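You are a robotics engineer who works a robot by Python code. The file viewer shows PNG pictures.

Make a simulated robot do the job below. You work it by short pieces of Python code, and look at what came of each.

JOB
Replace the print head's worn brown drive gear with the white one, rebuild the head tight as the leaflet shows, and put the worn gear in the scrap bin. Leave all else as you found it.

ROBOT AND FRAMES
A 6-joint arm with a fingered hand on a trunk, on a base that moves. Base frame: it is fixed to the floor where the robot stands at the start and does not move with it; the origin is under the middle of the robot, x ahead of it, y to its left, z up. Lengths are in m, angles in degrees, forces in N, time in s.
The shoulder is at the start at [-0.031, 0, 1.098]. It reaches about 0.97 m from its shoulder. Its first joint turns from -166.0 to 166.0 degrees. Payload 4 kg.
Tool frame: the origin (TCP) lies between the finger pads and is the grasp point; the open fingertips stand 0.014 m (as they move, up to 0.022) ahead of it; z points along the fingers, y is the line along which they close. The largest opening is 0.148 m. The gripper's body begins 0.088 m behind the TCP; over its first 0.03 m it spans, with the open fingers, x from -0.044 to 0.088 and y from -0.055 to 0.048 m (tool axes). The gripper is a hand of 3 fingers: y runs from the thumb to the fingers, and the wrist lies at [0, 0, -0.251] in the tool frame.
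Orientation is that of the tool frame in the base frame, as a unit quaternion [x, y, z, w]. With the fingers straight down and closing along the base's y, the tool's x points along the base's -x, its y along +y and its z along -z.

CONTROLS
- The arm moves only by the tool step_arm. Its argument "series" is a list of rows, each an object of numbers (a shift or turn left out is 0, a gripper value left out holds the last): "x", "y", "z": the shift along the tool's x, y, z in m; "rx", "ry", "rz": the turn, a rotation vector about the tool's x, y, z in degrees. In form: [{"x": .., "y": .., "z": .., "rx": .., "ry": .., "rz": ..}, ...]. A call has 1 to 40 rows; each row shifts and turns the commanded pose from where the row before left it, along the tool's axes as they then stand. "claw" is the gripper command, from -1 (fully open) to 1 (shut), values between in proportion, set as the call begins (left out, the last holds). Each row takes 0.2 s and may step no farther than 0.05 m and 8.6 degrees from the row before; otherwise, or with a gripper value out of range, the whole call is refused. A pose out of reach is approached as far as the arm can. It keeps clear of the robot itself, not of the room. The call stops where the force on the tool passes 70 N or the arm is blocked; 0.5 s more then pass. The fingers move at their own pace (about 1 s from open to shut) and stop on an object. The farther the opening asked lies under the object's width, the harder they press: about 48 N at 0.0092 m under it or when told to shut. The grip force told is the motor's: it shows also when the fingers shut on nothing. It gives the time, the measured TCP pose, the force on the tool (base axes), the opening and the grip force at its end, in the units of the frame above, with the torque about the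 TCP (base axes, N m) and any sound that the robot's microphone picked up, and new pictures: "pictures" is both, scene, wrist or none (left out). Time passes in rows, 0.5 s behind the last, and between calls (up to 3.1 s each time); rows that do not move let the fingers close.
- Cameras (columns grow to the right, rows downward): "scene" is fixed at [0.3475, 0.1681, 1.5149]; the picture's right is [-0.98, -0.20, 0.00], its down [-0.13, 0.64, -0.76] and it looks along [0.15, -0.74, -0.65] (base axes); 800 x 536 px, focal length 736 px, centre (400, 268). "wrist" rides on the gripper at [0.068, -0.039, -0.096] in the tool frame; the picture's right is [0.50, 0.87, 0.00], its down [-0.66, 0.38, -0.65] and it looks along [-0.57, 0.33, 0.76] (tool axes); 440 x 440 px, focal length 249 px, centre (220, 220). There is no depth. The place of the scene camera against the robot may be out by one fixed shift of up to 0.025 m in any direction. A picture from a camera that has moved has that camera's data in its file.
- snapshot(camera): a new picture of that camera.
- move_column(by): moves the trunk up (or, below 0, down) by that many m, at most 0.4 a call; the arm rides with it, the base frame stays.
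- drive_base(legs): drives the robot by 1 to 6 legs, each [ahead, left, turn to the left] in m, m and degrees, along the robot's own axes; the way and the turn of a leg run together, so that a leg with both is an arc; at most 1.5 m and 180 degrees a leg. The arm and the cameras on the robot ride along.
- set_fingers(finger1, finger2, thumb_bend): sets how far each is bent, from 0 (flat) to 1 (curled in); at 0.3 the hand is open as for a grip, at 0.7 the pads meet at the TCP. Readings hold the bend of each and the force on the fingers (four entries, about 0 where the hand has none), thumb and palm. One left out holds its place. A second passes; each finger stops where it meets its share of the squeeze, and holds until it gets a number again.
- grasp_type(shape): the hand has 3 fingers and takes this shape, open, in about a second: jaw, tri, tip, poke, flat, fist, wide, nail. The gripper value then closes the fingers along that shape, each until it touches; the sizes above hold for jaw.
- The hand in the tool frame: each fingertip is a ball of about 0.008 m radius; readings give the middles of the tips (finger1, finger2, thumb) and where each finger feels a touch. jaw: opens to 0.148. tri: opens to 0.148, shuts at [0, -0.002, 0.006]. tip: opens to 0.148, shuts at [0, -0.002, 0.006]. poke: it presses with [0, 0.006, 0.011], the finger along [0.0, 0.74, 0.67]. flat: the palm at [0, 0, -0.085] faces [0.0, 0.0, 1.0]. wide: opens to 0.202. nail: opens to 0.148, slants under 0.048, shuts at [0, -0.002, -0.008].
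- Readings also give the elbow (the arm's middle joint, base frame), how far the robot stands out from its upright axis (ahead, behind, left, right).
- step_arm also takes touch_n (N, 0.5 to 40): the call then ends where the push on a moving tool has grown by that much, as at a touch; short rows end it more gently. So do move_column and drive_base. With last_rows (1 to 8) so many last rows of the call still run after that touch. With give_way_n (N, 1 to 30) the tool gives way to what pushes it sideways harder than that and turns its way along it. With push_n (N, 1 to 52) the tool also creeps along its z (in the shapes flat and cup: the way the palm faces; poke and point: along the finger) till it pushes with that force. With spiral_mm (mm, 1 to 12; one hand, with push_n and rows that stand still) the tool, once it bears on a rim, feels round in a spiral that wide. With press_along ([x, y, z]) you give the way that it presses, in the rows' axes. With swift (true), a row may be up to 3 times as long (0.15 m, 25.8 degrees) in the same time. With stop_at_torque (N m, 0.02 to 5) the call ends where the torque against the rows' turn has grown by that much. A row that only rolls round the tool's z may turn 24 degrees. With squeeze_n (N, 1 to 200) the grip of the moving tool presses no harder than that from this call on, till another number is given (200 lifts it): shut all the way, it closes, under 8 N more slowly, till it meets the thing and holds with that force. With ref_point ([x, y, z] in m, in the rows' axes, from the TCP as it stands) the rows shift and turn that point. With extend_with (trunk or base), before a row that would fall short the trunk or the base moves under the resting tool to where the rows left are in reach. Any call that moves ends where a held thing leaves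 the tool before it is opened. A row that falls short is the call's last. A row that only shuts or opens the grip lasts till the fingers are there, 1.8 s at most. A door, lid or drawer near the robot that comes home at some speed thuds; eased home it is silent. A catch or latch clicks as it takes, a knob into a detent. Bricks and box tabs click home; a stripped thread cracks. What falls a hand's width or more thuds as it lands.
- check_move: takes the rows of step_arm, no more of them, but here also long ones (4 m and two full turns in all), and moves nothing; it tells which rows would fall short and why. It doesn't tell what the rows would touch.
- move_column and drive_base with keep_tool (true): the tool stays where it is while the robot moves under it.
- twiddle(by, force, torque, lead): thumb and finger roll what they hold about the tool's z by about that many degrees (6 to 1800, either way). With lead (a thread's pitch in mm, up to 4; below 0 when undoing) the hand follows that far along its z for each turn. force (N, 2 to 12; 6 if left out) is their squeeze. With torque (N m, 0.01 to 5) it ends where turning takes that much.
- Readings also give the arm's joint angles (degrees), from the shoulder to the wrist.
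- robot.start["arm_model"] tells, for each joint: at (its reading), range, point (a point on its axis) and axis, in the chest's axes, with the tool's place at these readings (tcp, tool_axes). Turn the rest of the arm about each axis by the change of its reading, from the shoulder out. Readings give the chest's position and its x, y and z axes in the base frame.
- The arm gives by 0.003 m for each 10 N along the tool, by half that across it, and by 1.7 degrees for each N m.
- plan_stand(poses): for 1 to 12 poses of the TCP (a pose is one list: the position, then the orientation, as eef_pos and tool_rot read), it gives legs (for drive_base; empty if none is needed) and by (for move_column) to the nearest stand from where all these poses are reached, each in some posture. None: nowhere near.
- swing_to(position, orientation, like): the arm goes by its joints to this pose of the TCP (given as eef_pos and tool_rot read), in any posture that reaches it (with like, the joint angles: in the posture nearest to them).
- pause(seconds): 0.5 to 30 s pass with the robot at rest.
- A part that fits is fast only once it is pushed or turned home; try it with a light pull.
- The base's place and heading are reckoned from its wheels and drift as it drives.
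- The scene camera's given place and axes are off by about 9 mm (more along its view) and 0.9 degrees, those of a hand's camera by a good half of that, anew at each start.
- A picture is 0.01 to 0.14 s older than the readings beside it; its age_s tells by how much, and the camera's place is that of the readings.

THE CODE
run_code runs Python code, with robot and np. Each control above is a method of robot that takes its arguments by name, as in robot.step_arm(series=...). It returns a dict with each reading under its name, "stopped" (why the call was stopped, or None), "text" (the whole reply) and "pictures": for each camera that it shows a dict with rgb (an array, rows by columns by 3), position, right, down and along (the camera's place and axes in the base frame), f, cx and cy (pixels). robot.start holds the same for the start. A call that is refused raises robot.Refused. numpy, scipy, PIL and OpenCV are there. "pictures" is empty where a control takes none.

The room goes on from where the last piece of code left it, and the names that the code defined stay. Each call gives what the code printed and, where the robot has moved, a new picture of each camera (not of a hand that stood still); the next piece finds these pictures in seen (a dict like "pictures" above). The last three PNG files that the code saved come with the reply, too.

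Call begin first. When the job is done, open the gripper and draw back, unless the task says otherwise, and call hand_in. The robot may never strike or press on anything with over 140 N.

Request:
begin()

```text
The code runs in /workdir/runs/start0.
time: 0.0
eef_pos: [0.2414, -0.2471, 1.0894]
tool_rot: [0.0, 1.0, 0.0, 0.0]
ft_force: [-0.2, 1.0, -0.4]
wrist_torque: [-0.01, -0.01, 0.03]
opening: 0.148
grasp_force: 0.1
shape: jaw
bend: [0.3, 0.3, 0.3]
finger forces: [0.0, 0.0, 0.0, 0.0, 0.0, 0.1]
fingertips: [[0.071, 0.0413, 0.0059], [-0.0711, 0.0409, 0.0051], [-0.0001, -0.0822, 0.0057]]
joint angles: [47.0, -5.1, 0.0, 117.4, 7.4, 61.8, -140.1]
elbow: [0.0318, -0.0031, 1.4721]
trunk travel left (down, up): [-0.25, 0.067]
robot x, y, heading: [-0.0009, 0.0054, -0.0]
stands out: [0.324, 0.293, 0.362, 0.339]
chest position: [-0.061, -0.0004, 1.1037]
chest axes: [[0.988, 0.0, -0.1542], [0.0, 1.0, 0.0], [0.1542, 0.0, 0.988]]
at 0 s; pictures: scene, wrist
```

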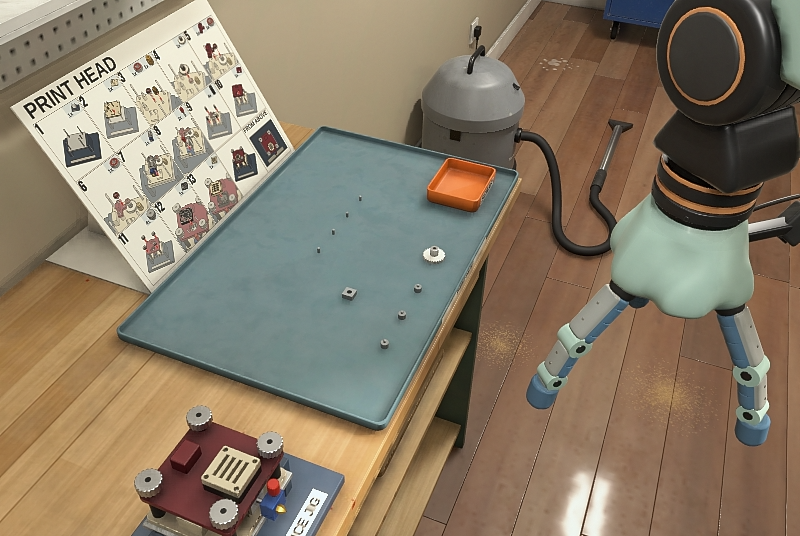

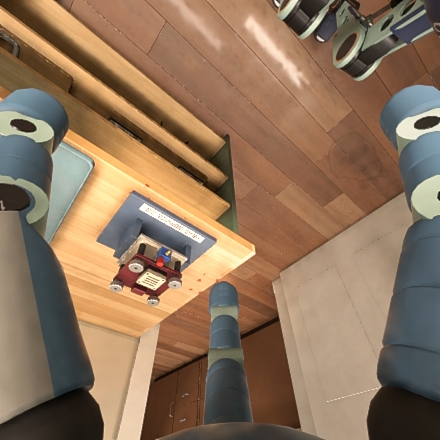

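```python
from PIL import Image
import cv2, os
print(robot.start.keys())
print(robot.start['arm_model'])
p=robot.start['pictures']
for k in p: print(k,{a:b for a,b in p[k].items() if a!='rgb'})
def crop(img,box,s,name):
    im=Image.fromarray(img).crop(box); im=im.resize((int(im.width*s),int(im.height*s)),Image.LANCZOS); im.save(name)
crop(p['scene']['rgb'],(0,0,310,300),4,'a.png')
crop(p['scene']['rgb'],(110,380,370,536),4,'b.png')
crop(p['scene']['rgb'],(290,140,530,370),4,'c.png')
```

```text
dict_keys(['stopped', 'text', 'time', 'eef_pos', 'tool_rot', 'ft_force', 'wrist_torque', 'opening', 'grasp_force', 'shape', 'bend', 'finger forces', 'fingertips', 'joint angles', 'elbow', 'trunk travel left (down, up)', 'robot x, y, heading', 'stands out', 'chest position', 'chest axes', 'pictures', 'arm_model'])
{'at': [46.95, -5.08, 0.0, 117.4, 7.35, 61.78, -140.1], 'range': [[-164.0, 164.0], [-84.0, 118.0], [0.0, 0.0], [2.0, 147.0], [-164.0, 164.0], [-115.0, 115.0], [-172.0, 172.0]], 'point': [[0.03, 0.0, -0.1675], [0.03, 0.0, 0.0], [0.0232, 0.0073, 0.1119], [0.0332, -0.0035, 0.3763], [0.1129, -0.0888, 0.3695], [0.2613, -0.2477, 0.2802], [0.2721, -0.2477, 0.211]], 'axis': [[0.0, 0.0, -1.0], [0.7308, 0.6826, 0.0], [0.0, 0.0, 0.0], [0.7308, 0.6826, 0.0], [0.6314, -0.676, -0.3798], [0.758, 0.6414, 0.1184], [0.1544, 0.0, -0.988]], 'slides': [False, False, False, False, False, False, False], 'tcp': [0.3, -0.2477, 0.0325], 'tool_axes': [[-0.988, 0.0, -0.1544], [0.0, 1.0, 0.0], [0.1544, 0.0, -0.988]]}
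scene {'position': array([0.3475, 0.1681, 1.5149]), 'right': array([-0.98  , -0.1991,  0.    ]), 'down': array([-0.1297,  0.6386, -0.7585]), 'along': array([ 0.151 , -0.7433, -0.6517]), 'f': 736.3, 'cx': 400.0, 'cy': 268.0, 'age_s': 0.099}
wrist {'position': array([ 0.1735, -0.2855,  1.1839]), 'right': array([-5.012e-01,  8.653e-01,  6.000e-04]), 'down': array([0.6552, 0.3791, 0.6535]), 'along': array([ 0.5652,  0.3279, -0.757 ]), 'f': 248.9, 'cx': 220.0, 'cy': 220.0, 'age_s': 0.025}
at 0 s; pictures: a.png, b.png, c.png
```

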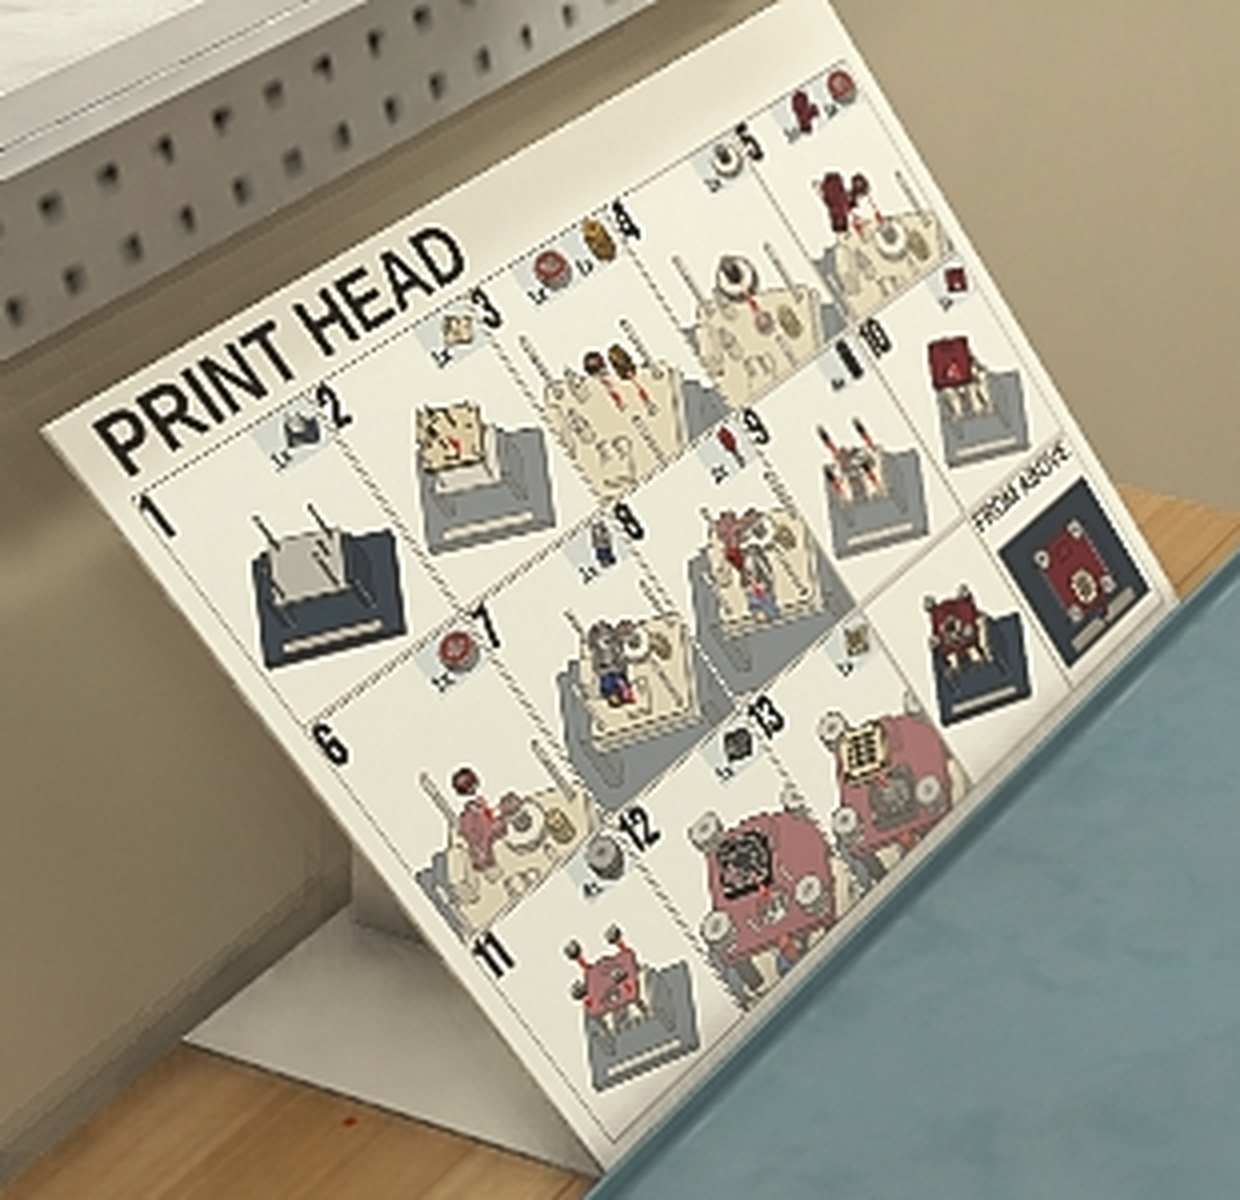

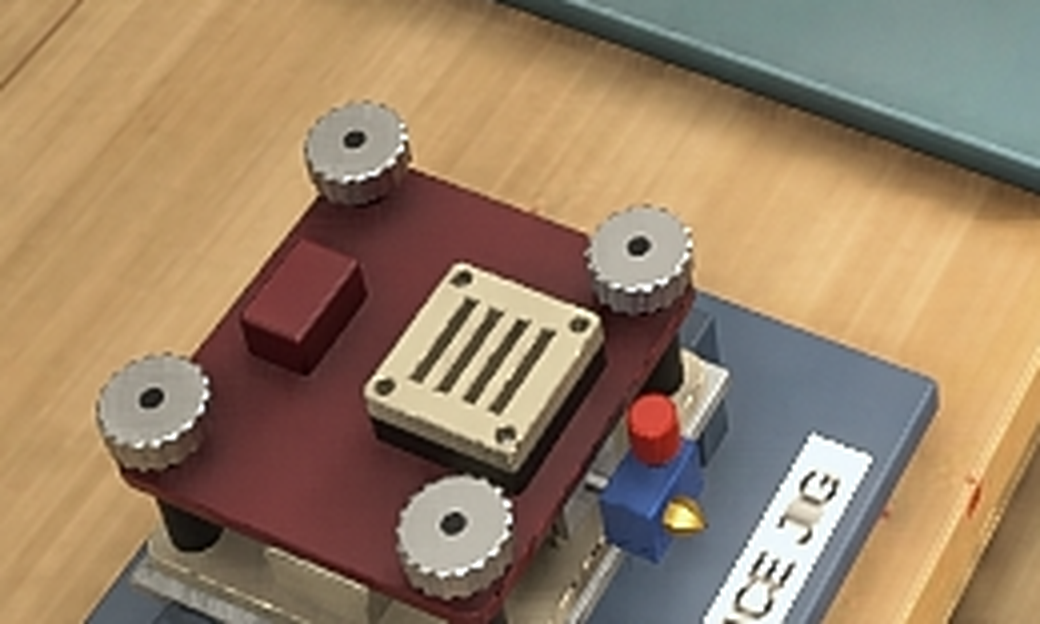

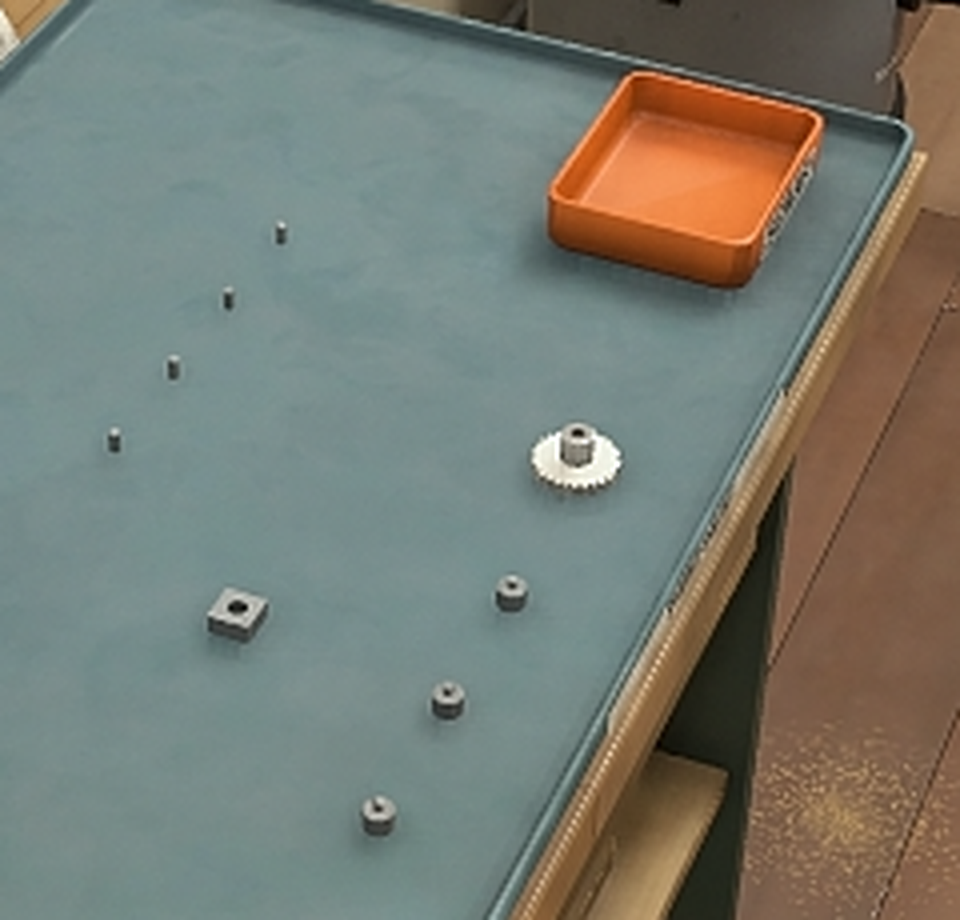

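```python
from scipy.spatial.transform import Rotation as R
np.set_printoptions(precision=4,suppress=True,linewidth=150)
def ray(c,u,v):
    d=np.array(c['along'])+np.array(c['right'])*(u-c['cx'])/c['f']+np.array(c['down'])*(v-c['cy'])/c['f']
    return np.array(c['position']),d/np.linalg.norm(d)
def onz(c,u,v,z):
    o,d=ray(c,u,v); return o+d*(z-o[2])/d[2]
def proj(c,P):
    d=np.array(P)-np.array(c['position']); z=d@c['along']
    return np.array([c['cx']+c['f']*(d@c['right'])/z,c['cy']+c['f']*(d@c['down'])/z])
def tri(obs):
    A=np.zeros((3,3));b=np.zeros(3);rs=[]
    for c,u,v in obs:
        o,d=ray(c,u,v);M=np.eye(3)-np.outer(d,d);A+=M;b+=M@o;rs.append((o,M))
    P=np.linalg.solve(A,b)
    return P,[round(float(np.linalg.norm(M@(P-o))),4) for o,M in rs]
S0=p['scene'];W0=p['wrist']
crop(W0['rgb'],(80,170,260,320),6,'a.png')
print(tri([(S0,198,415),(W0,116,287)]))
print(tri([(S0,269,442),(W0,135,266)]))
print(tri([(S0,223,511),(W0,175,283)]))
print(tri([(S0,148,480),(W0,153,301)]))
print(tri([(S0,344,475),(W0,133,191)]))
```

```text
(array([ 0.6446, -0.2551,  0.9009]), [0.0054, 0.0054])
(array([ 0.5635, -0.2415,  0.8981]), [0.0038, 0.0038])
(array([ 0.5781, -0.1583,  0.898 ]), [0.0057, 0.0057])
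(array([ 0.6602, -0.1736,  0.8993]), [0.0061, 0.0061])
(array([ 0.5059, -0.2978,  0.7732]), [0.005, 0.005])
at 0 s; pictures: a.png
```

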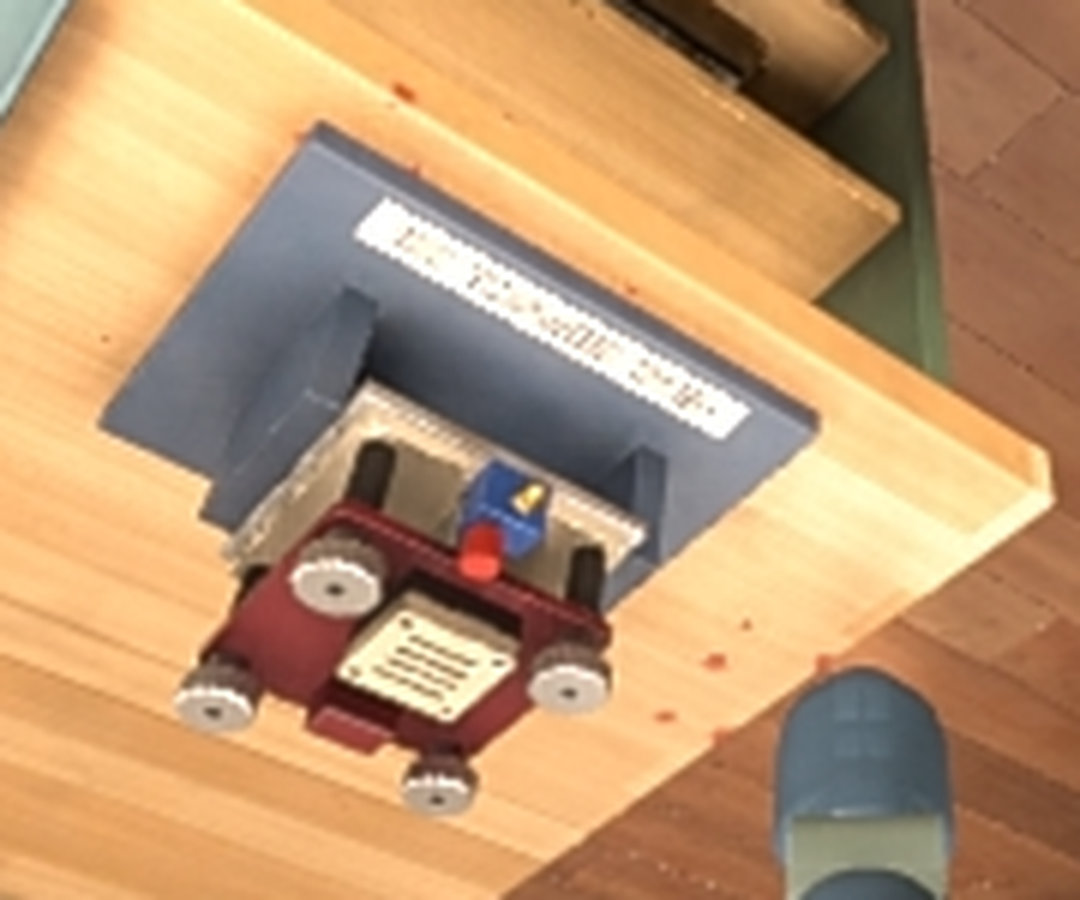

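```python
for n,(u,v) in dict(gear=(434,255),bin=(461,190),s1=(418,290),s2=(402,316),s3=(385,345),sq=(349,295),p1=(318,252),p2=(333,234),p3=(347,216),p4=(360,200),matc1=(383,428),matc2=(118,333),matc3=(322,127),matc4=(520,172),leafL=(150,293),leafR=(293,150)).items():
    print(n,onz(S0,u,v,0.77))
print(robot.start['text'])
```

```text
gear [ 0.4736 -0.7232  0.77  ]
bin [ 0.4564 -0.9107  0.77  ]
s1 [ 0.4836 -0.6372  0.77  ]
s2 [ 0.4961 -0.5779  0.77  ]
s3 [ 0.5079 -0.5171  0.77  ]
sq [ 0.5822 -0.6059  0.77  ]
p1 [ 0.6559 -0.6938  0.77  ]
p2 [ 0.6448 -0.7435  0.77  ]
p3 [ 0.6348 -0.7959  0.77  ]
p4 [ 0.6244 -0.8455  0.77  ]
matc1 [ 0.4802 -0.3792  0.77  ]
matc2 [ 0.8812 -0.4649  0.77  ]
matc3 [ 0.7588 -1.074   0.77  ]
matc4 [ 0.3585 -0.9894  0.77  ]
leafL [ 0.8746 -0.551   0.77  ]
leafR [ 0.789  -0.9795  0.77  ]
time: 0.0
eef_pos: [0.2414, -0.2471, 1.0894]
tool_rot: [0.0, 1.0, 0.0, 0.0]
ft_force: [-0.2, 1.0, -0.4]
wrist_torque: [-0.01, -0.01, 0.03]
opening: 0.148
grasp_force: 0.1
shape: jaw
bend: [0.3, 0.3, 0.3]
finger forces: [0.0, 0.0, 0.0, 0.0, 0.0, 0.1]
fingertips: [[0.071, 0.0413, 0.0059], [-0.0711, 0.0409, 0.0051], [-0.0001, -0.0822, 0.0057]]
joint angles: [47.0, -5.1, 0.0, 117.4, 7.4, 61.8, -140.1]
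elbow: [0.0318, -0.0031, 1.4721]
trunk travel left (down, up): [-0.25, 0.067]
robot x, y, heading: [-0.0009, 0.0054, -0.0]
stands out: [0.324, 0.293, 0.362, 0.339]
chest position: [-0.061, -0.0004, 1.1037]
chest axes: [[0.988, 0.0, -0.1542], [0.0, 1.0, 0.0], [0.1542, 0.0, 0.988]]
at 0 s; pictures: none, as the robot has not moved
```

```python
for uv in [(341,536),(400,420),(521,178)]: print(onz(S0,*uv,0.765))
print('wrist edge',onz(W0,254,245,0.765),onz(W0,120,170,0.765),onz(W0,10,100,0.765))
for uv in [(580,250),(610,240),(620,125),(460,448)]: print('floor',onz(S0,*uv,0.02))
q=[0,1,0,0]
print(robot.plan_stand(poses=[[0.61,-0.21,0.98]+q,[0.66,-0.17,0.86]+q,[0.624,-0.845,0.78]+q,[0.456,-0.91,0.82]+q,[0.5,-0.52,0.78]+q]))
```

```text
[ 0.4949 -0.2319  0.765 ]
[ 0.4628 -0.3992  0.765 ]
[ 0.3553 -0.9777  0.765 ]
wrist edge [0.5144 0.0079 0.765 ] [ 0.4729 -0.3307  0.765 ] [ 0.436 -0.514  0.765]
floor [ 0.1459 -1.7386  0.02  ]
floor [ 0.0509 -1.8104  0.02  ]
floor [ 0.0018 -2.5788  0.02  ]
floor [ 0.4179 -0.9094  0.02  ]
{'stopped': None, 'text': 'legs: [[0.225, -0.375, 0.0]]\nby: 0.0', 'legs': [[0.225, -0.375, 0.0]], 'by': 0.0, 'pictures': {}}
at 0 s; pictures: scene, wrist
```

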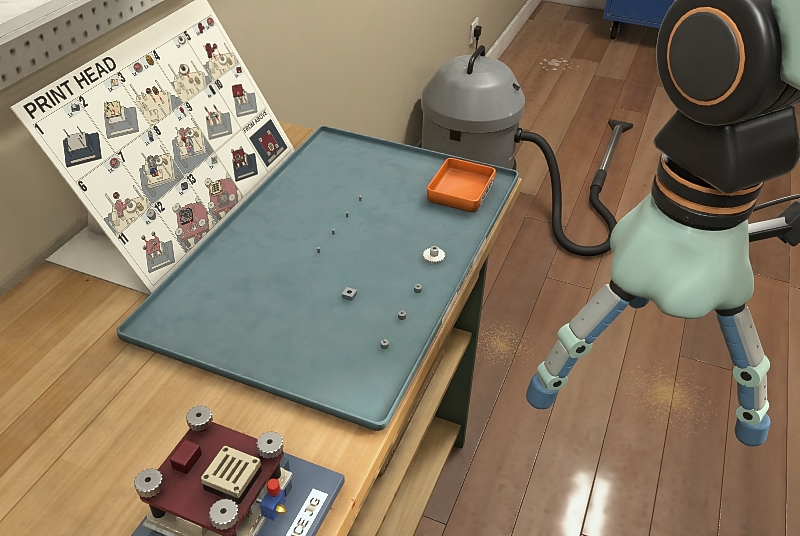

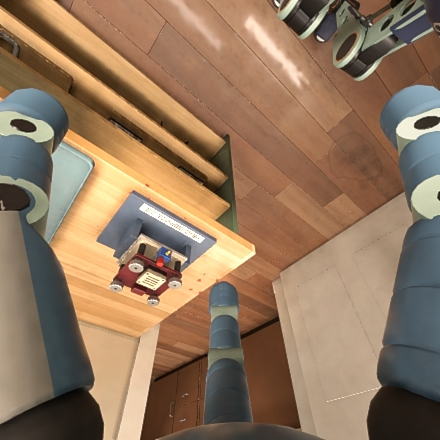

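```python
r=robot.drive_base(legs=[[0,-0.42,0],[0,0,-10.6],[0.05,0,0]])
print(r['text'])
print({a:b for a,b in r['pictures']['scene'].items() if a!='rgb'})
```

```text
time: 6.0
eef_pos: [0.2406, -0.7046, 1.0903]
tool_rot: [0.089, 0.996, 0.0, 0.0]
ft_force: [0.5, -0.8, -0.4]
wrist_torque: [0.02, 0.0, -0.02]
opening: 0.148
grasp_force: 0.0
shape: jaw
bend: [0.3, 0.3, 0.3]
finger forces: [0.1, 0.1, 0.0, 0.1, 0.1, 0.0]
fingertips: [[0.071, 0.0413, 0.0059], [-0.0711, 0.0409, 0.0051], [-0.0001, -0.0822, 0.0057]]
joint angles: [47.0, -5.1, 0.0, 117.4, 7.3, 61.8, -140.1]
elbow: [0.076, -0.4279, 1.4696]
trunk travel left (down, up): [-0.25, 0.067]
robot x, y, heading: [0.0517, -0.4226, -10.5]
stands out: [0.323, 0.293, 0.362, 0.339]
chest position: [-0.0124, -0.4071, 1.1019]
chest axes: [[0.9722, -0.1765, -0.1538], [0.1786, 0.9839, 0.0], [0.1513, -0.0275, 0.9881]]
{'position': array([0.3475, 0.1681, 1.5149]), 'right': array([-0.98  , -0.1991,  0.    ]), 'down': array([-0.1297,  0.6386, -0.7585]), 'along': array([ 0.151 , -0.7433, -0.6517]), 'f': 736.3, 'cx': 400.0, 'cy': 268.0, 'age_s': 0.103}
at 6 s; pictures: scene, wrist
```

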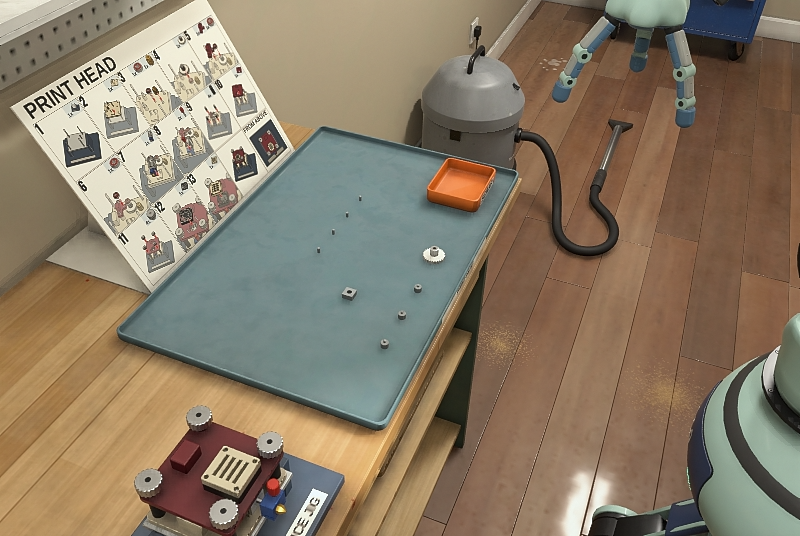

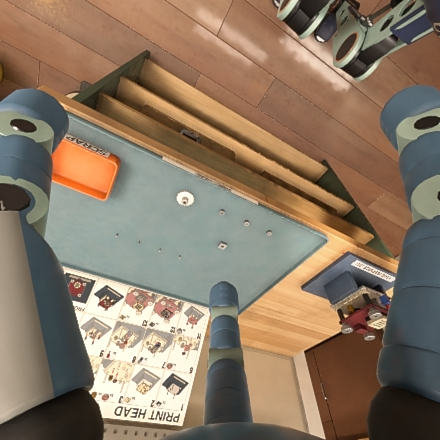

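```python
S1=seen['scene'];W1=seen['wrist']
crop(W1['rgb'],(50,250,230,440),5,'a.png')
crop(W1['rgb'],(290,230,410,360),7,'b.png')
print(tri([(S1,11,107),(W1,186,425)]))
print(tri([(S1,81,150),(W1,174,386)]))
print(tri([(S1,268,143),(W1,79,287)]))
print(tri([(S1,157,250),(W1,192,320)]))
print('gear',tri([(S1,434,255),(W1,185,199)]))
print('sq',tri([(S1,349,292),(W1,223,245)]))
last={'r':r}
def st():
    return last['r']
def pose(r=None):
    r=r or last['r']; return np.array(r['eef_pos']),R.from_quat(r['tool_rot'])
def rows_to(P0,R0,P1,R1,step=0.04,astep=7.5,nmin=1):
    dv=(R0.inv()*R1).as_rotvec(); ang=np.degrees(np.linalg.norm(dv))
    n=int(max(nmin,np.ceil(np.linalg.norm(P1-P0)/step),np.ceil(ang/astep)))
    rows=[];Rc=R0
    for i in range(n):
        d=Rc.inv().apply((P1-P0)/n); a=np.degrees(dv/n)
        rows.append(dict(x=float(d[0]),y=float(d[1]),z=float(d[2]),rx=float(a[0]),ry=float(a[1]),rz=float(a[2])))
        Rc=Rc*R.from_rotvec(dv/n)
    return rows
def brief(r):
    print('t',r['time'],'pos',r['eef_pos'],'F',r['ft_force'],'T',r['wrist_torque'],'open',r['opening'],'grip',r['grasp_force'],'stop',r['stopped'])
def go(P,Rt=None,step=0.04,astep=7.5,quiet=False,**kw):
    P0,R0=pose(); Rt=R0 if Rt is None else Rt
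    rows=rows_to(P0,R0,np.array(P,float),Rt,step,astep)
    while rows:
        r=robot.step_arm(series=rows[:40],**kw); last['r']=r; rows=rows[40:]
        if r['stopped']: break
    if not quiet: brief(r)
    return r
def chk(P,Rt=None):
    P0,R0=pose(); Rt=R0 if Rt is None else Rt
    print(robot.check_move(series=rows_to(P0,R0,np.array(P,float),Rt,0.06,12))['text'])
```

```text
(array([ 0.982 , -0.5386,  1.0561]), [0.0154, 0.0154])
(array([ 0.941 , -0.588 ,  0.9772]), [0.0087, 0.0087])
(array([ 0.7959, -0.8865,  0.8288]), [0.0096, 0.0096])
(array([ 0.857 , -0.574 ,  0.8288]), [0.0073, 0.0073])
gear (array([ 0.467 , -0.6988,  0.7867]), [0.0044, 0.0044])
sq (array([ 0.5695, -0.5839,  0.7887]), [0.0092, 0.0092])
at 6 s; pictures: a.png, b.png
```

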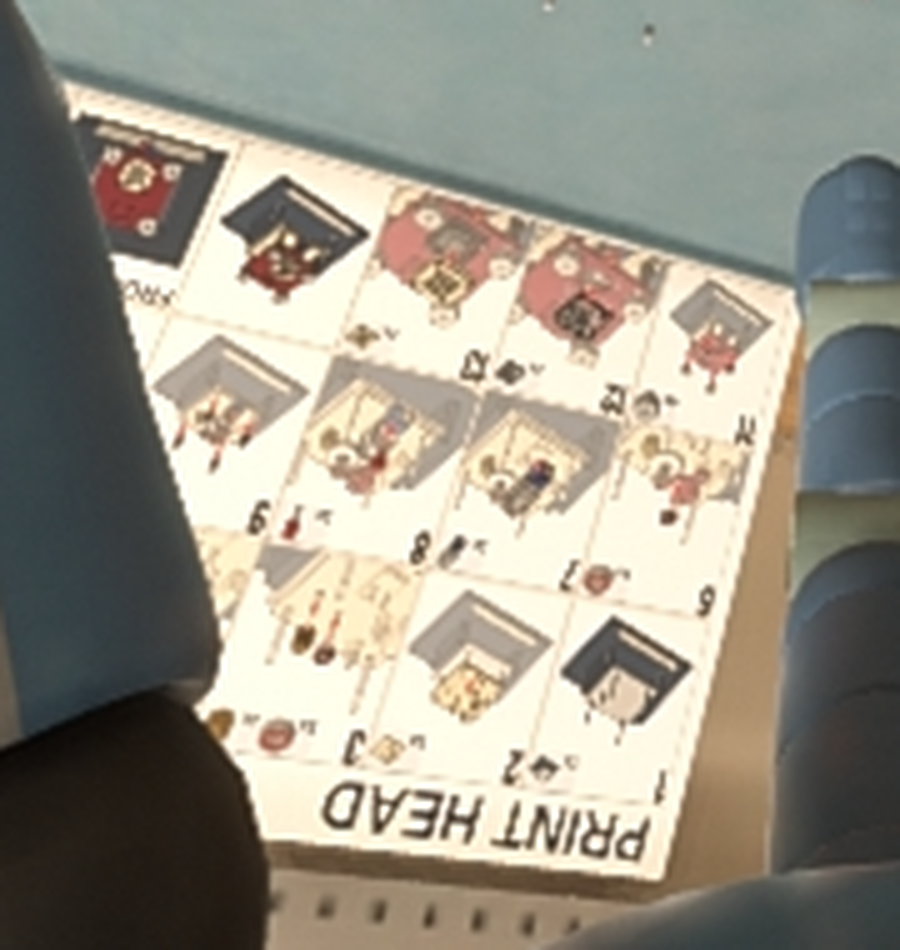

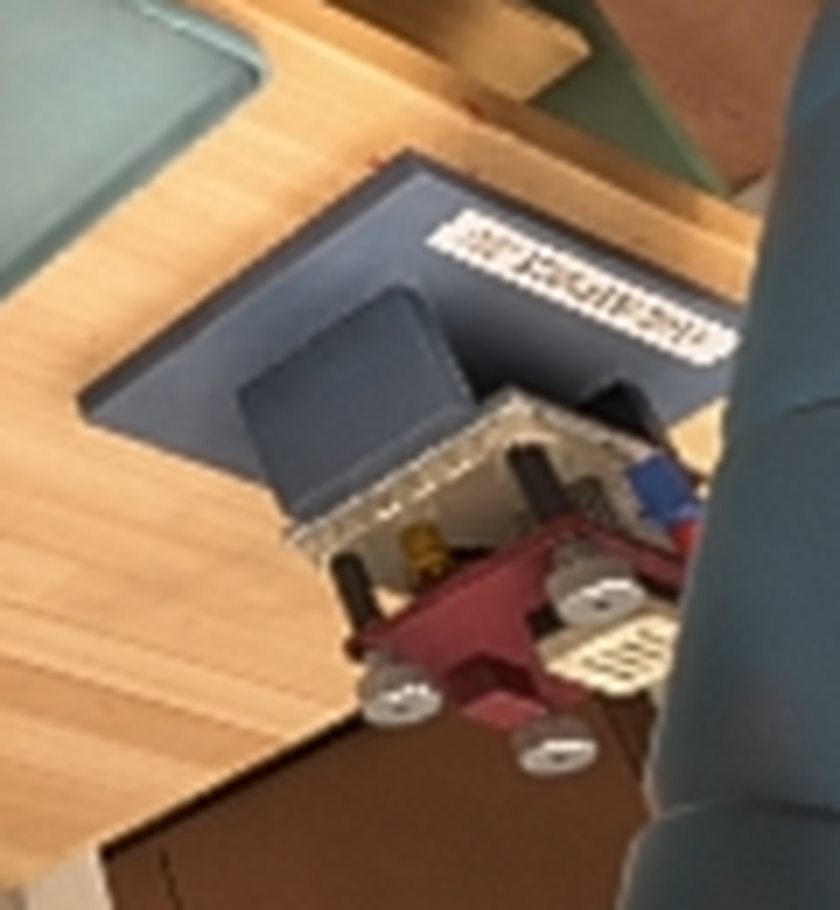

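```python
Pw,Rw=pose()
CAMP=Rw.inv().apply(W1['position']-Pw); CAMR=Rw.inv()*R.from_matrix(np.array([W1['right'],W1['down'],W1['along']]).T)
print(CAMP,CAMR.as_matrix().T)
CAMP=np.array([0.068,-0.039,-0.096])
def look(C,T,up=(0,0,1)):
    a=np.array(T,float)-C;a/=np.linalg.norm(a); d=np.array(up,float)-a*(a@np.array(up,float)); d/=np.linalg.norm(d); rr=np.cross(d,a)
    Rc=R.from_matrix(np.array([rr,d,a]).T); Rt=Rc*CAMR.inv()
    return np.array(C)-Rt.apply(CAMP),Rt
H=np.radians(-10.8); ex=np.array([np.cos(H),np.sin(H),0]); ey=np.array([-np.sin(H),np.cos(H),0]); ez=np.array([0,0,1.])
ln=-ex*np.cos(np.radians(30))+ez*0.5; lu=ex*0.5+ez*0.866
L0=np.array([0.857,-0.574,0.829])
T=L0+lu*0.11-ey*0.12
P,Rt=look(T+ln*0.30,T-lu*0.02)
print(P,Rt.as_matrix()); chk(P,Rt)
```

```text
[ 0.0684 -0.0378 -0.0941] [[ 0.4989  0.8667  0.0011]
 [-0.6557  0.3783 -0.6534]
 [-0.5667  0.3253  0.757 ]]
[ 0.7326 -0.6725  1.0025] [[-0.7274  0.6347  0.2608]
 [ 0.6467  0.7612 -0.0486]
 [-0.2294  0.1333 -0.9642]]
every row is in reach
fingertips at the last pose, as now bent (base frame): [[0.709, -0.597, 0.984], [0.813, -0.689, 1.017], [0.683, -0.736, 0.984]]
at 6 s; pictures: scene, wrist
```

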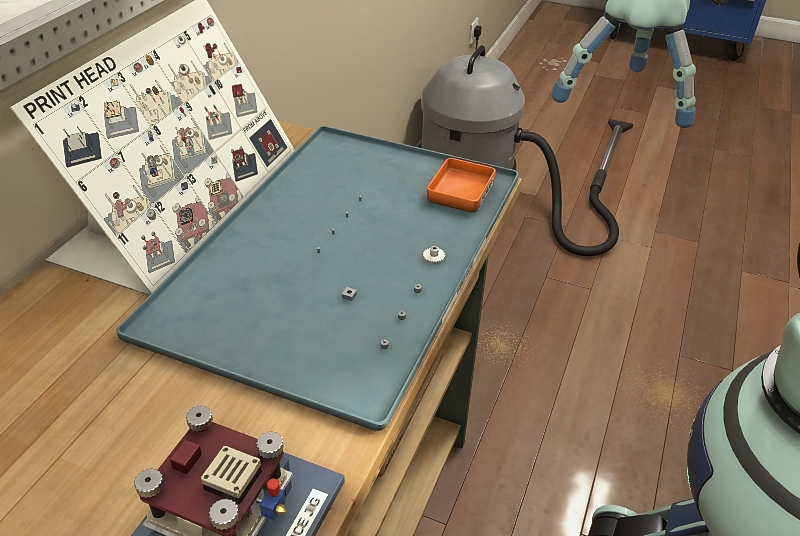

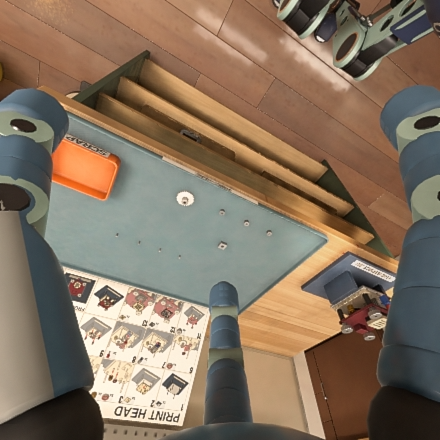

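```python
r=go(P,Rt); print(r['joint angles'])
def snap(cam='wrist'):
    return robot.snapshot(camera=cam)['pictures'][cam]
W2=snap()
im=Image.fromarray(W2['rgb']).rotate(180).resize((1320,1320),Image.LANCZOS); im.save('a.png')
```

```text
t 9.0 pos [0.7347, -0.6722, 1.002] F [0.3, -0.3, -0.5] T [0.01, 0.03, 0.0] open 0.148 grip 0.0 stop None
[11.1, 54.1, 0.0, 32.0, 4.7, 70.3, -71.5]
at 9 s; pictures: scene, wrist, a.png
```

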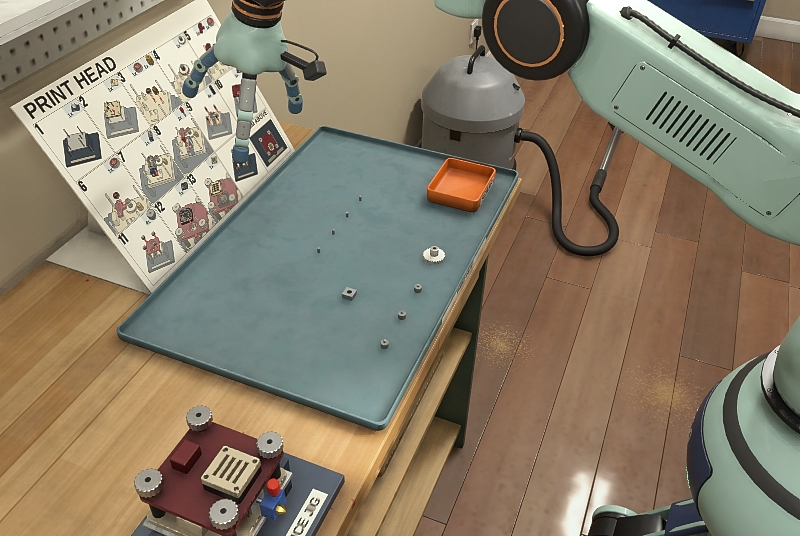

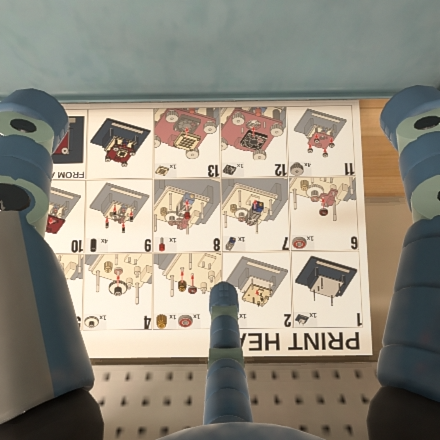

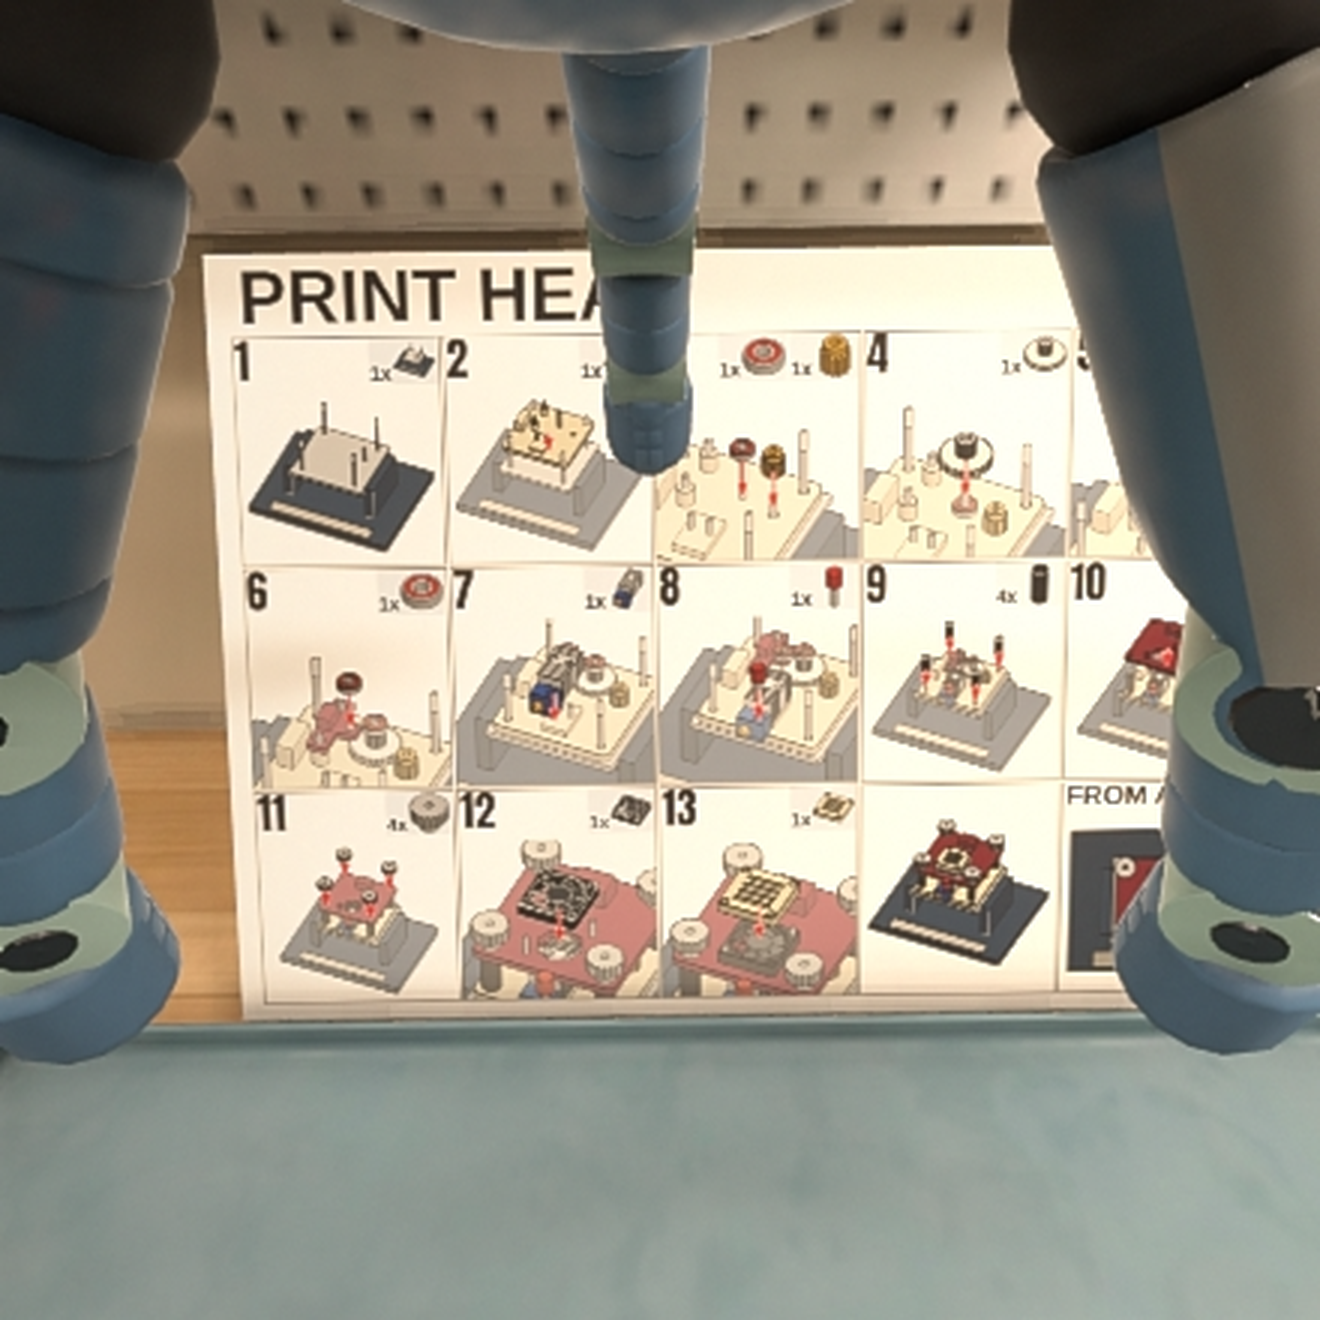

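```python
def rot2(u,v,s=3): return 439.5-u/s,439.5-v/s
def c1(u,v): return 50+u/5,250+v/5
pts={}
for n,a,b in [('tl',(203,254),(665,880)),('n1',(243,358),(660,787)),('n6',(256,590),(706,600)),('n11',(270,812),(745,430)),('n13',(680,808),(475,370)),('n8',(668,585),(420,548)),('n9',(875,583),(258,517)),('n2',(456,358),(512,766))]:
    Pp,e=tri([(W2,*rot2(*a)),(W1,*c1(*b))]); pts[n]=Pp; print(n,Pp,e)
A=np.array(list(pts.values()));c0=A.mean(0);u,s,vt=np.linalg.svd(A-c0);print(s,vt[2])
```

```text
tl [ 1.0215 -0.5319  1.0381] [0.0012, 0.0012]
n1 [ 0.9938 -0.545   1.0025] [0.0002, 0.0002]
n6 [ 0.9246 -0.5452  0.9297] [0.0012, 0.0012]
n11 [ 0.8734 -0.5424  0.8564] [0.0008, 0.0008]
n13 [ 0.8363 -0.7019  0.8656] [0.0007, 0.0007]
n8 [ 0.8816 -0.7059  0.9382] [0.0003, 0.0003]
n9 [ 0.8704 -0.785   0.9374] [0.0001, 0.0001]
n2 [ 0.9099 -0.6378  1.0174] [0.0005, 0.0005]
[0.302  0.1835 0.044 ] [ 0.7927 -0.2631 -0.5499]
at 9 s; pictures: none, as the robot has not moved
```

```python
T=L0+lu*0.14-ey*0.28
P,Rt=look(T+ln*0.26,T-lu*0.02)
r=go(P,Rt); print(r['joint angles'])
W3=snap()
im=Image.fromarray(W3['rgb']).rotate(180).resize((1320,1320),Image.LANCZOS); im.save('a.png')
```

```text
t 9.6 pos [0.7368, -0.7016, 1.0038] F [-0.8, -0.1, 0.7] T [-0.04, -0.01, 0.0] open 0.148 grip 0.1 stop None
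[13.2, 64.0, 0.0, 11.5, 5.4, 80.7, -72.8]
at 10 s; pictures: scene, wrist, a.png
```

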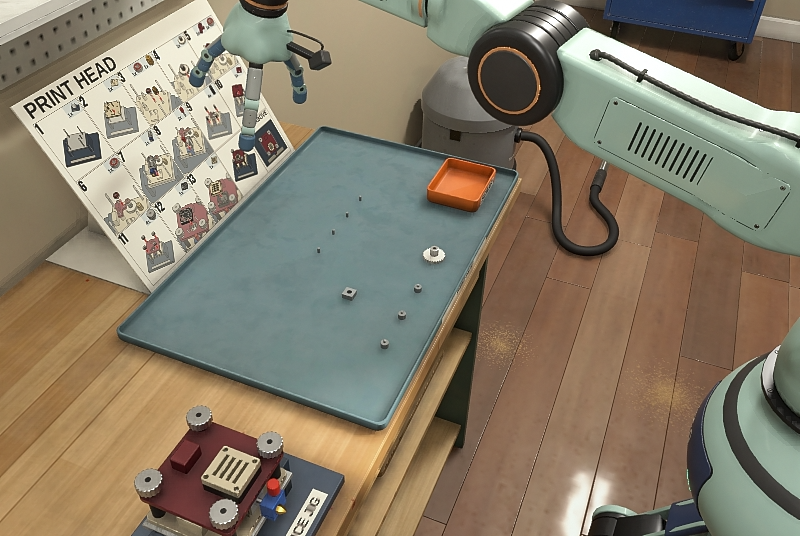

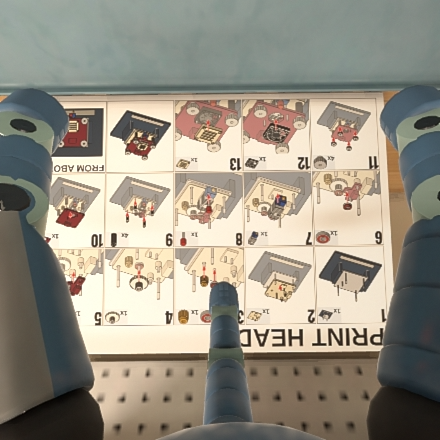

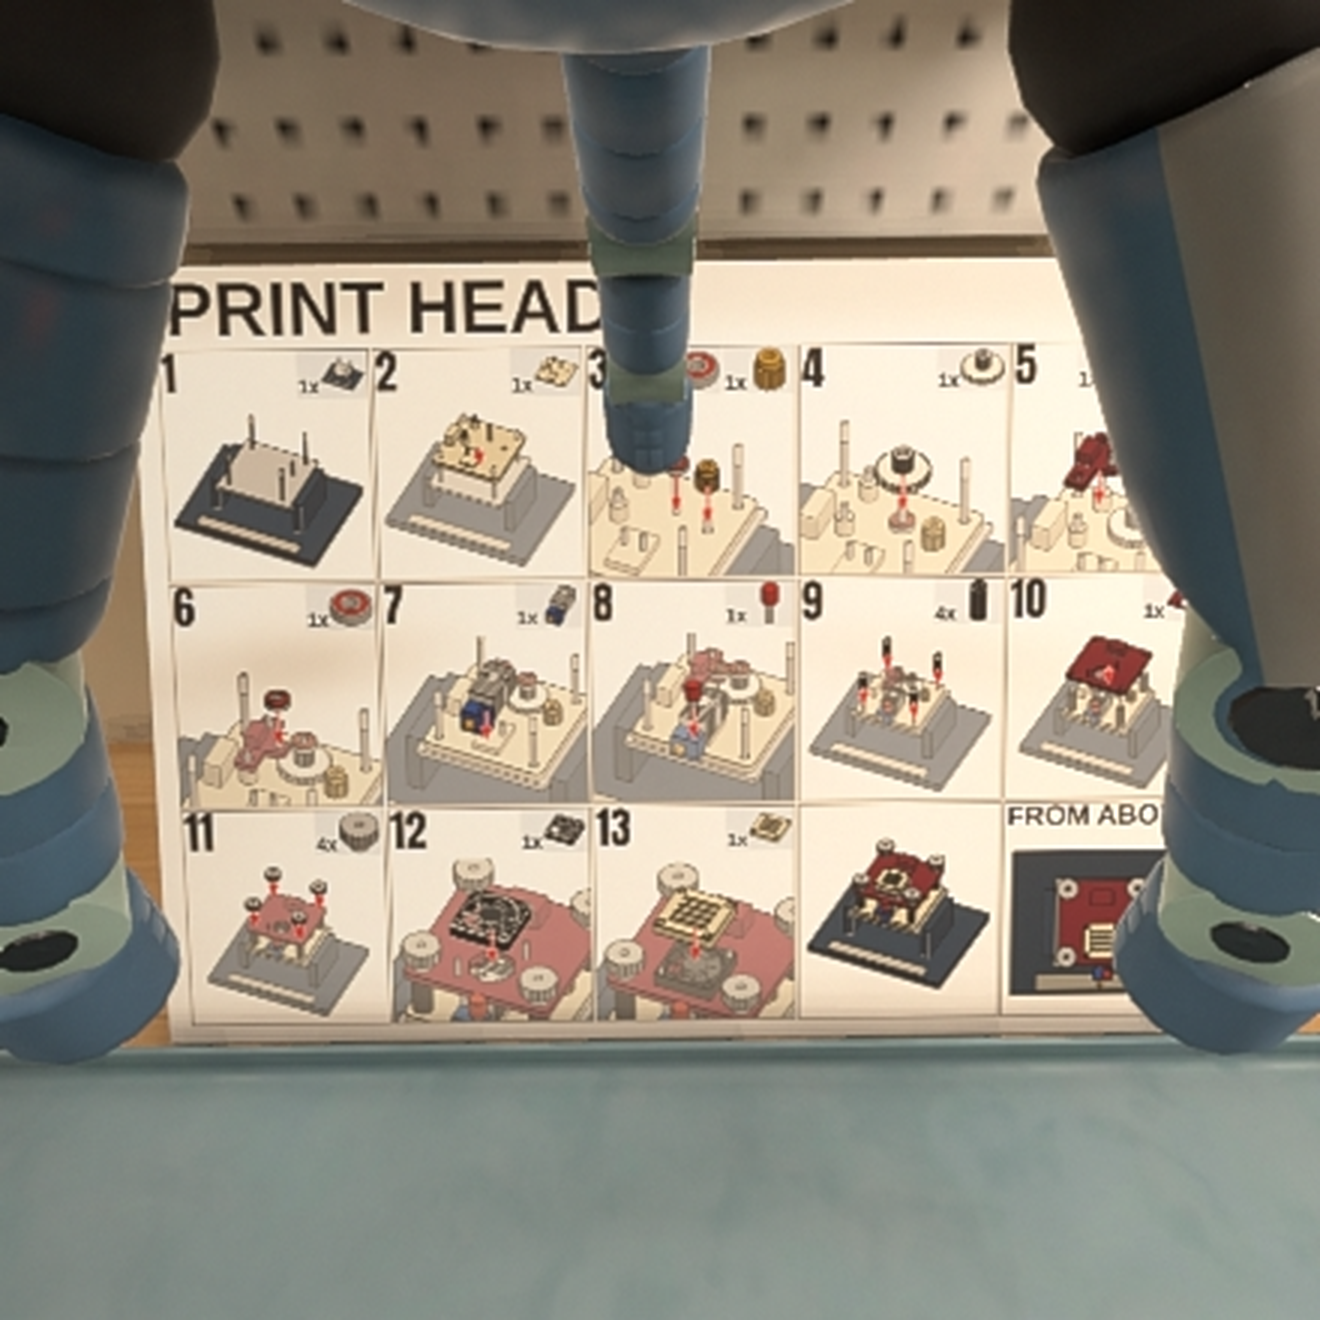

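```python
print(r['text'][:600])
pts={}
for n,a,b in [('tl',(203,254),(42,428)),('n1',(243,358),(158,515)),('n6',(256,590),(330,745)),('n11',(270,812),(495,960)),('n13',(680,808),(765,718)),('n8',(668,585),(628,522)),('n9',(875,583),(755,428)),('n2',(456,358),(335,405)),('n4',(878,355),(627,220))]:
    Pp,e=tri([(W2,*rot2(*a)),(S0,b[0]/4,b[1]/4)]); pts[n]=Pp; print(n,Pp,e)
A=np.array(list(pts.values()));c0=A.mean(0);u,s,vt=np.linalg.svd(A-c0);print(c0,s,vt[2])
```

```text
time: 9.6
eef_pos: [0.7368, -0.7016, 1.0038]
tool_rot: [0.343, 0.93, 0.022, 0.133]
ft_force: [-0.8, -0.1, 0.7]
wrist_torque: [-0.04, -0.01, 0.0]
opening: 0.148
grasp_force: 0.1
shape: jaw
bend: [0.3, 0.3, 0.3]
finger forces: [0.1, 0.0, 0.0, 0.0, 0.0, 0.0]
fingertips: [[0.071, 0.0413, 0.0059], [-0.0711, 0.0409, 0.0051], [-0.0001, -0.0822, 0.0057]]
joint angles: [13.2, 64.0, 0.0, 11.5, 5.4, 80.7, -72.8]
elbow: [0.3569, -0.5607, 1.1712]
out of reach, approached as far as the arm can: row 1 (row 1: the arm is stretched; short by 0.004 m and 0.0 degrees)
joints allow a turn about the tool's z of: [
tl [ 0.9917 -0.5479  1.0532] [0.0125, 0.0125]
n1 [ 0.9686 -0.5583  1.0195] [0.0123, 0.0123]
n6 [ 0.9245 -0.5513  0.9421] [0.0121, 0.0121]
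n11 [ 0.8796 -0.545   0.8651] [0.0109, 0.0109]
n13 [ 0.8493 -0.7049  0.8665] [0.0098, 0.0098]
n8 [ 0.8952 -0.7109  0.9418] [0.01, 0.01]
n9 [ 0.8821 -0.7927  0.9402] [0.0088, 0.0088]
n2 [ 0.9535 -0.6395  1.0188] [0.0116, 0.0116]
n4 [ 0.9281 -0.8043  1.0166] [0.0097, 0.0097]
[ 0.9192 -0.6505  0.9626] [0.3105 0.2218 0.0037] [-0.8455  0.1429  0.5144]
at 10 s; pictures: none, as the robot has not moved
```

```python
ln=np.array([-0.8455,0.1429,0.5144]);Lc=np.array([0.9192,-0.6505,0.9626]);lr=np.cross(ez,ln);lr/=np.linalg.norm(lr);lu=np.cross(ln,lr)
print(lr,lu)
def panel(i):
    row,col=divmod(i-1,5); return pts['n1']+lr*(0.083*col+0.04)-lu*(0.09*row+0.045)
TIPS=np.array(st()['fingertips'])
def clear(P,Rt): return (P+Rt.apply(TIPS)-Lc)@ln
def leafpose(T,yaw,pitch,dist,below):
    a=np.array([np.cos(np.radians(yaw))*np.cos(np.radians(pitch)),np.sin(np.radians(yaw))*np.cos(np.radians(pitch)),-np.sin(np.radians(pitch))])
    p2=pitch+below
    b=np.array([np.cos(np.radians(yaw))*np.cos(np.radians(p2)),np.sin(np.radians(yaw))*np.cos(np.radians(p2)),-np.sin(np.radians(p2))])
    C=T-b*dist
    return look(C,C+a)
T=(panel(4)+panel(5))/2-lu*0.02
for d in (0.2,0.22):
    P,Rt=leafpose(T,-28,-5,d,18); print(P,clear(P,Rt)); chk(P,Rt)
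```

```text
[-0.1666 -0.986   0.    ] [ 0.5072 -0.0857  0.8575]
[ 0.8177 -0.8452  1.0161] [0.063  0.0758 0.1017]
every row is in reach
fingertips at the last pose, as now bent (base frame): [[0.833, -0.775, 0.977], [0.863, -0.872, 1.077], [0.766, -0.9, 0.977]]
[ 0.8005 -0.836   1.0206] [0.0812 0.094  0.1198]
every row is in reach
fingertips at the last pose, as now bent (base frame): [[0.816, -0.766, 0.982], [0.846, -0.862, 1.081], [0.748, -0.891, 0.981]]
at 10 s; pictures: scene, wrist
```

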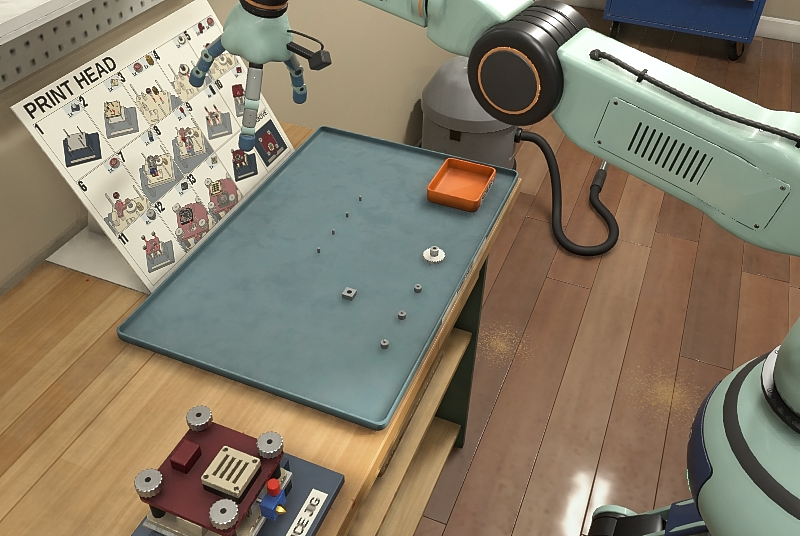

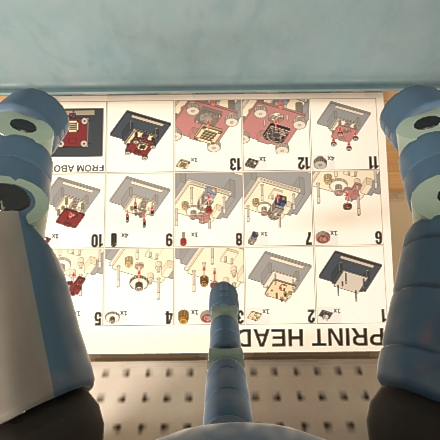

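```python
P,Rt=leafpose(T,-28,-5,0.19,18)
r=go(P,Rt,step=0.025); print(r['joint angles'])
W4=snap()
def rectify(c,O,ax,ay,w,h,res,name=None):
    xs=(np.arange(int(w/res))*res-w/2); ys=(np.arange(int(h/res))*res-h/2)
    X,Y=np.meshgrid(xs,ys); Pp=np.array(O)+X[...,None]*ax+Y[...,None]*ay
    d=Pp-c['position']; z=d@c['along']
    u=c['cx']+c['f']*(d@c['right'])/z; v=c['cy']+c['f']*(d@c['down'])/z
    out=cv2.remap(c['rgb'],(u-0.5).astype(np.float32),(v-0.5).astype(np.float32),cv2.INTER_LANCZOS4)
    if name: Image.fromarray(out).save(name)
    return out
rectify(W4,T-lu*0.03,lr,-lu,0.26,0.2,0.0002,'a.png');
```

```text
t 11.5 pos [0.8236, -0.85, 1.0119] F [-1.0, -0.3, 0.2] T [0.0, 0.02, -0.03] open 0.148 grip 0.1 stop None
[18.8, 63.2, 0.0, 27.9, 5.6, 26.5, -63.1]
at 12 s; pictures: scene, wrist, a.png
```

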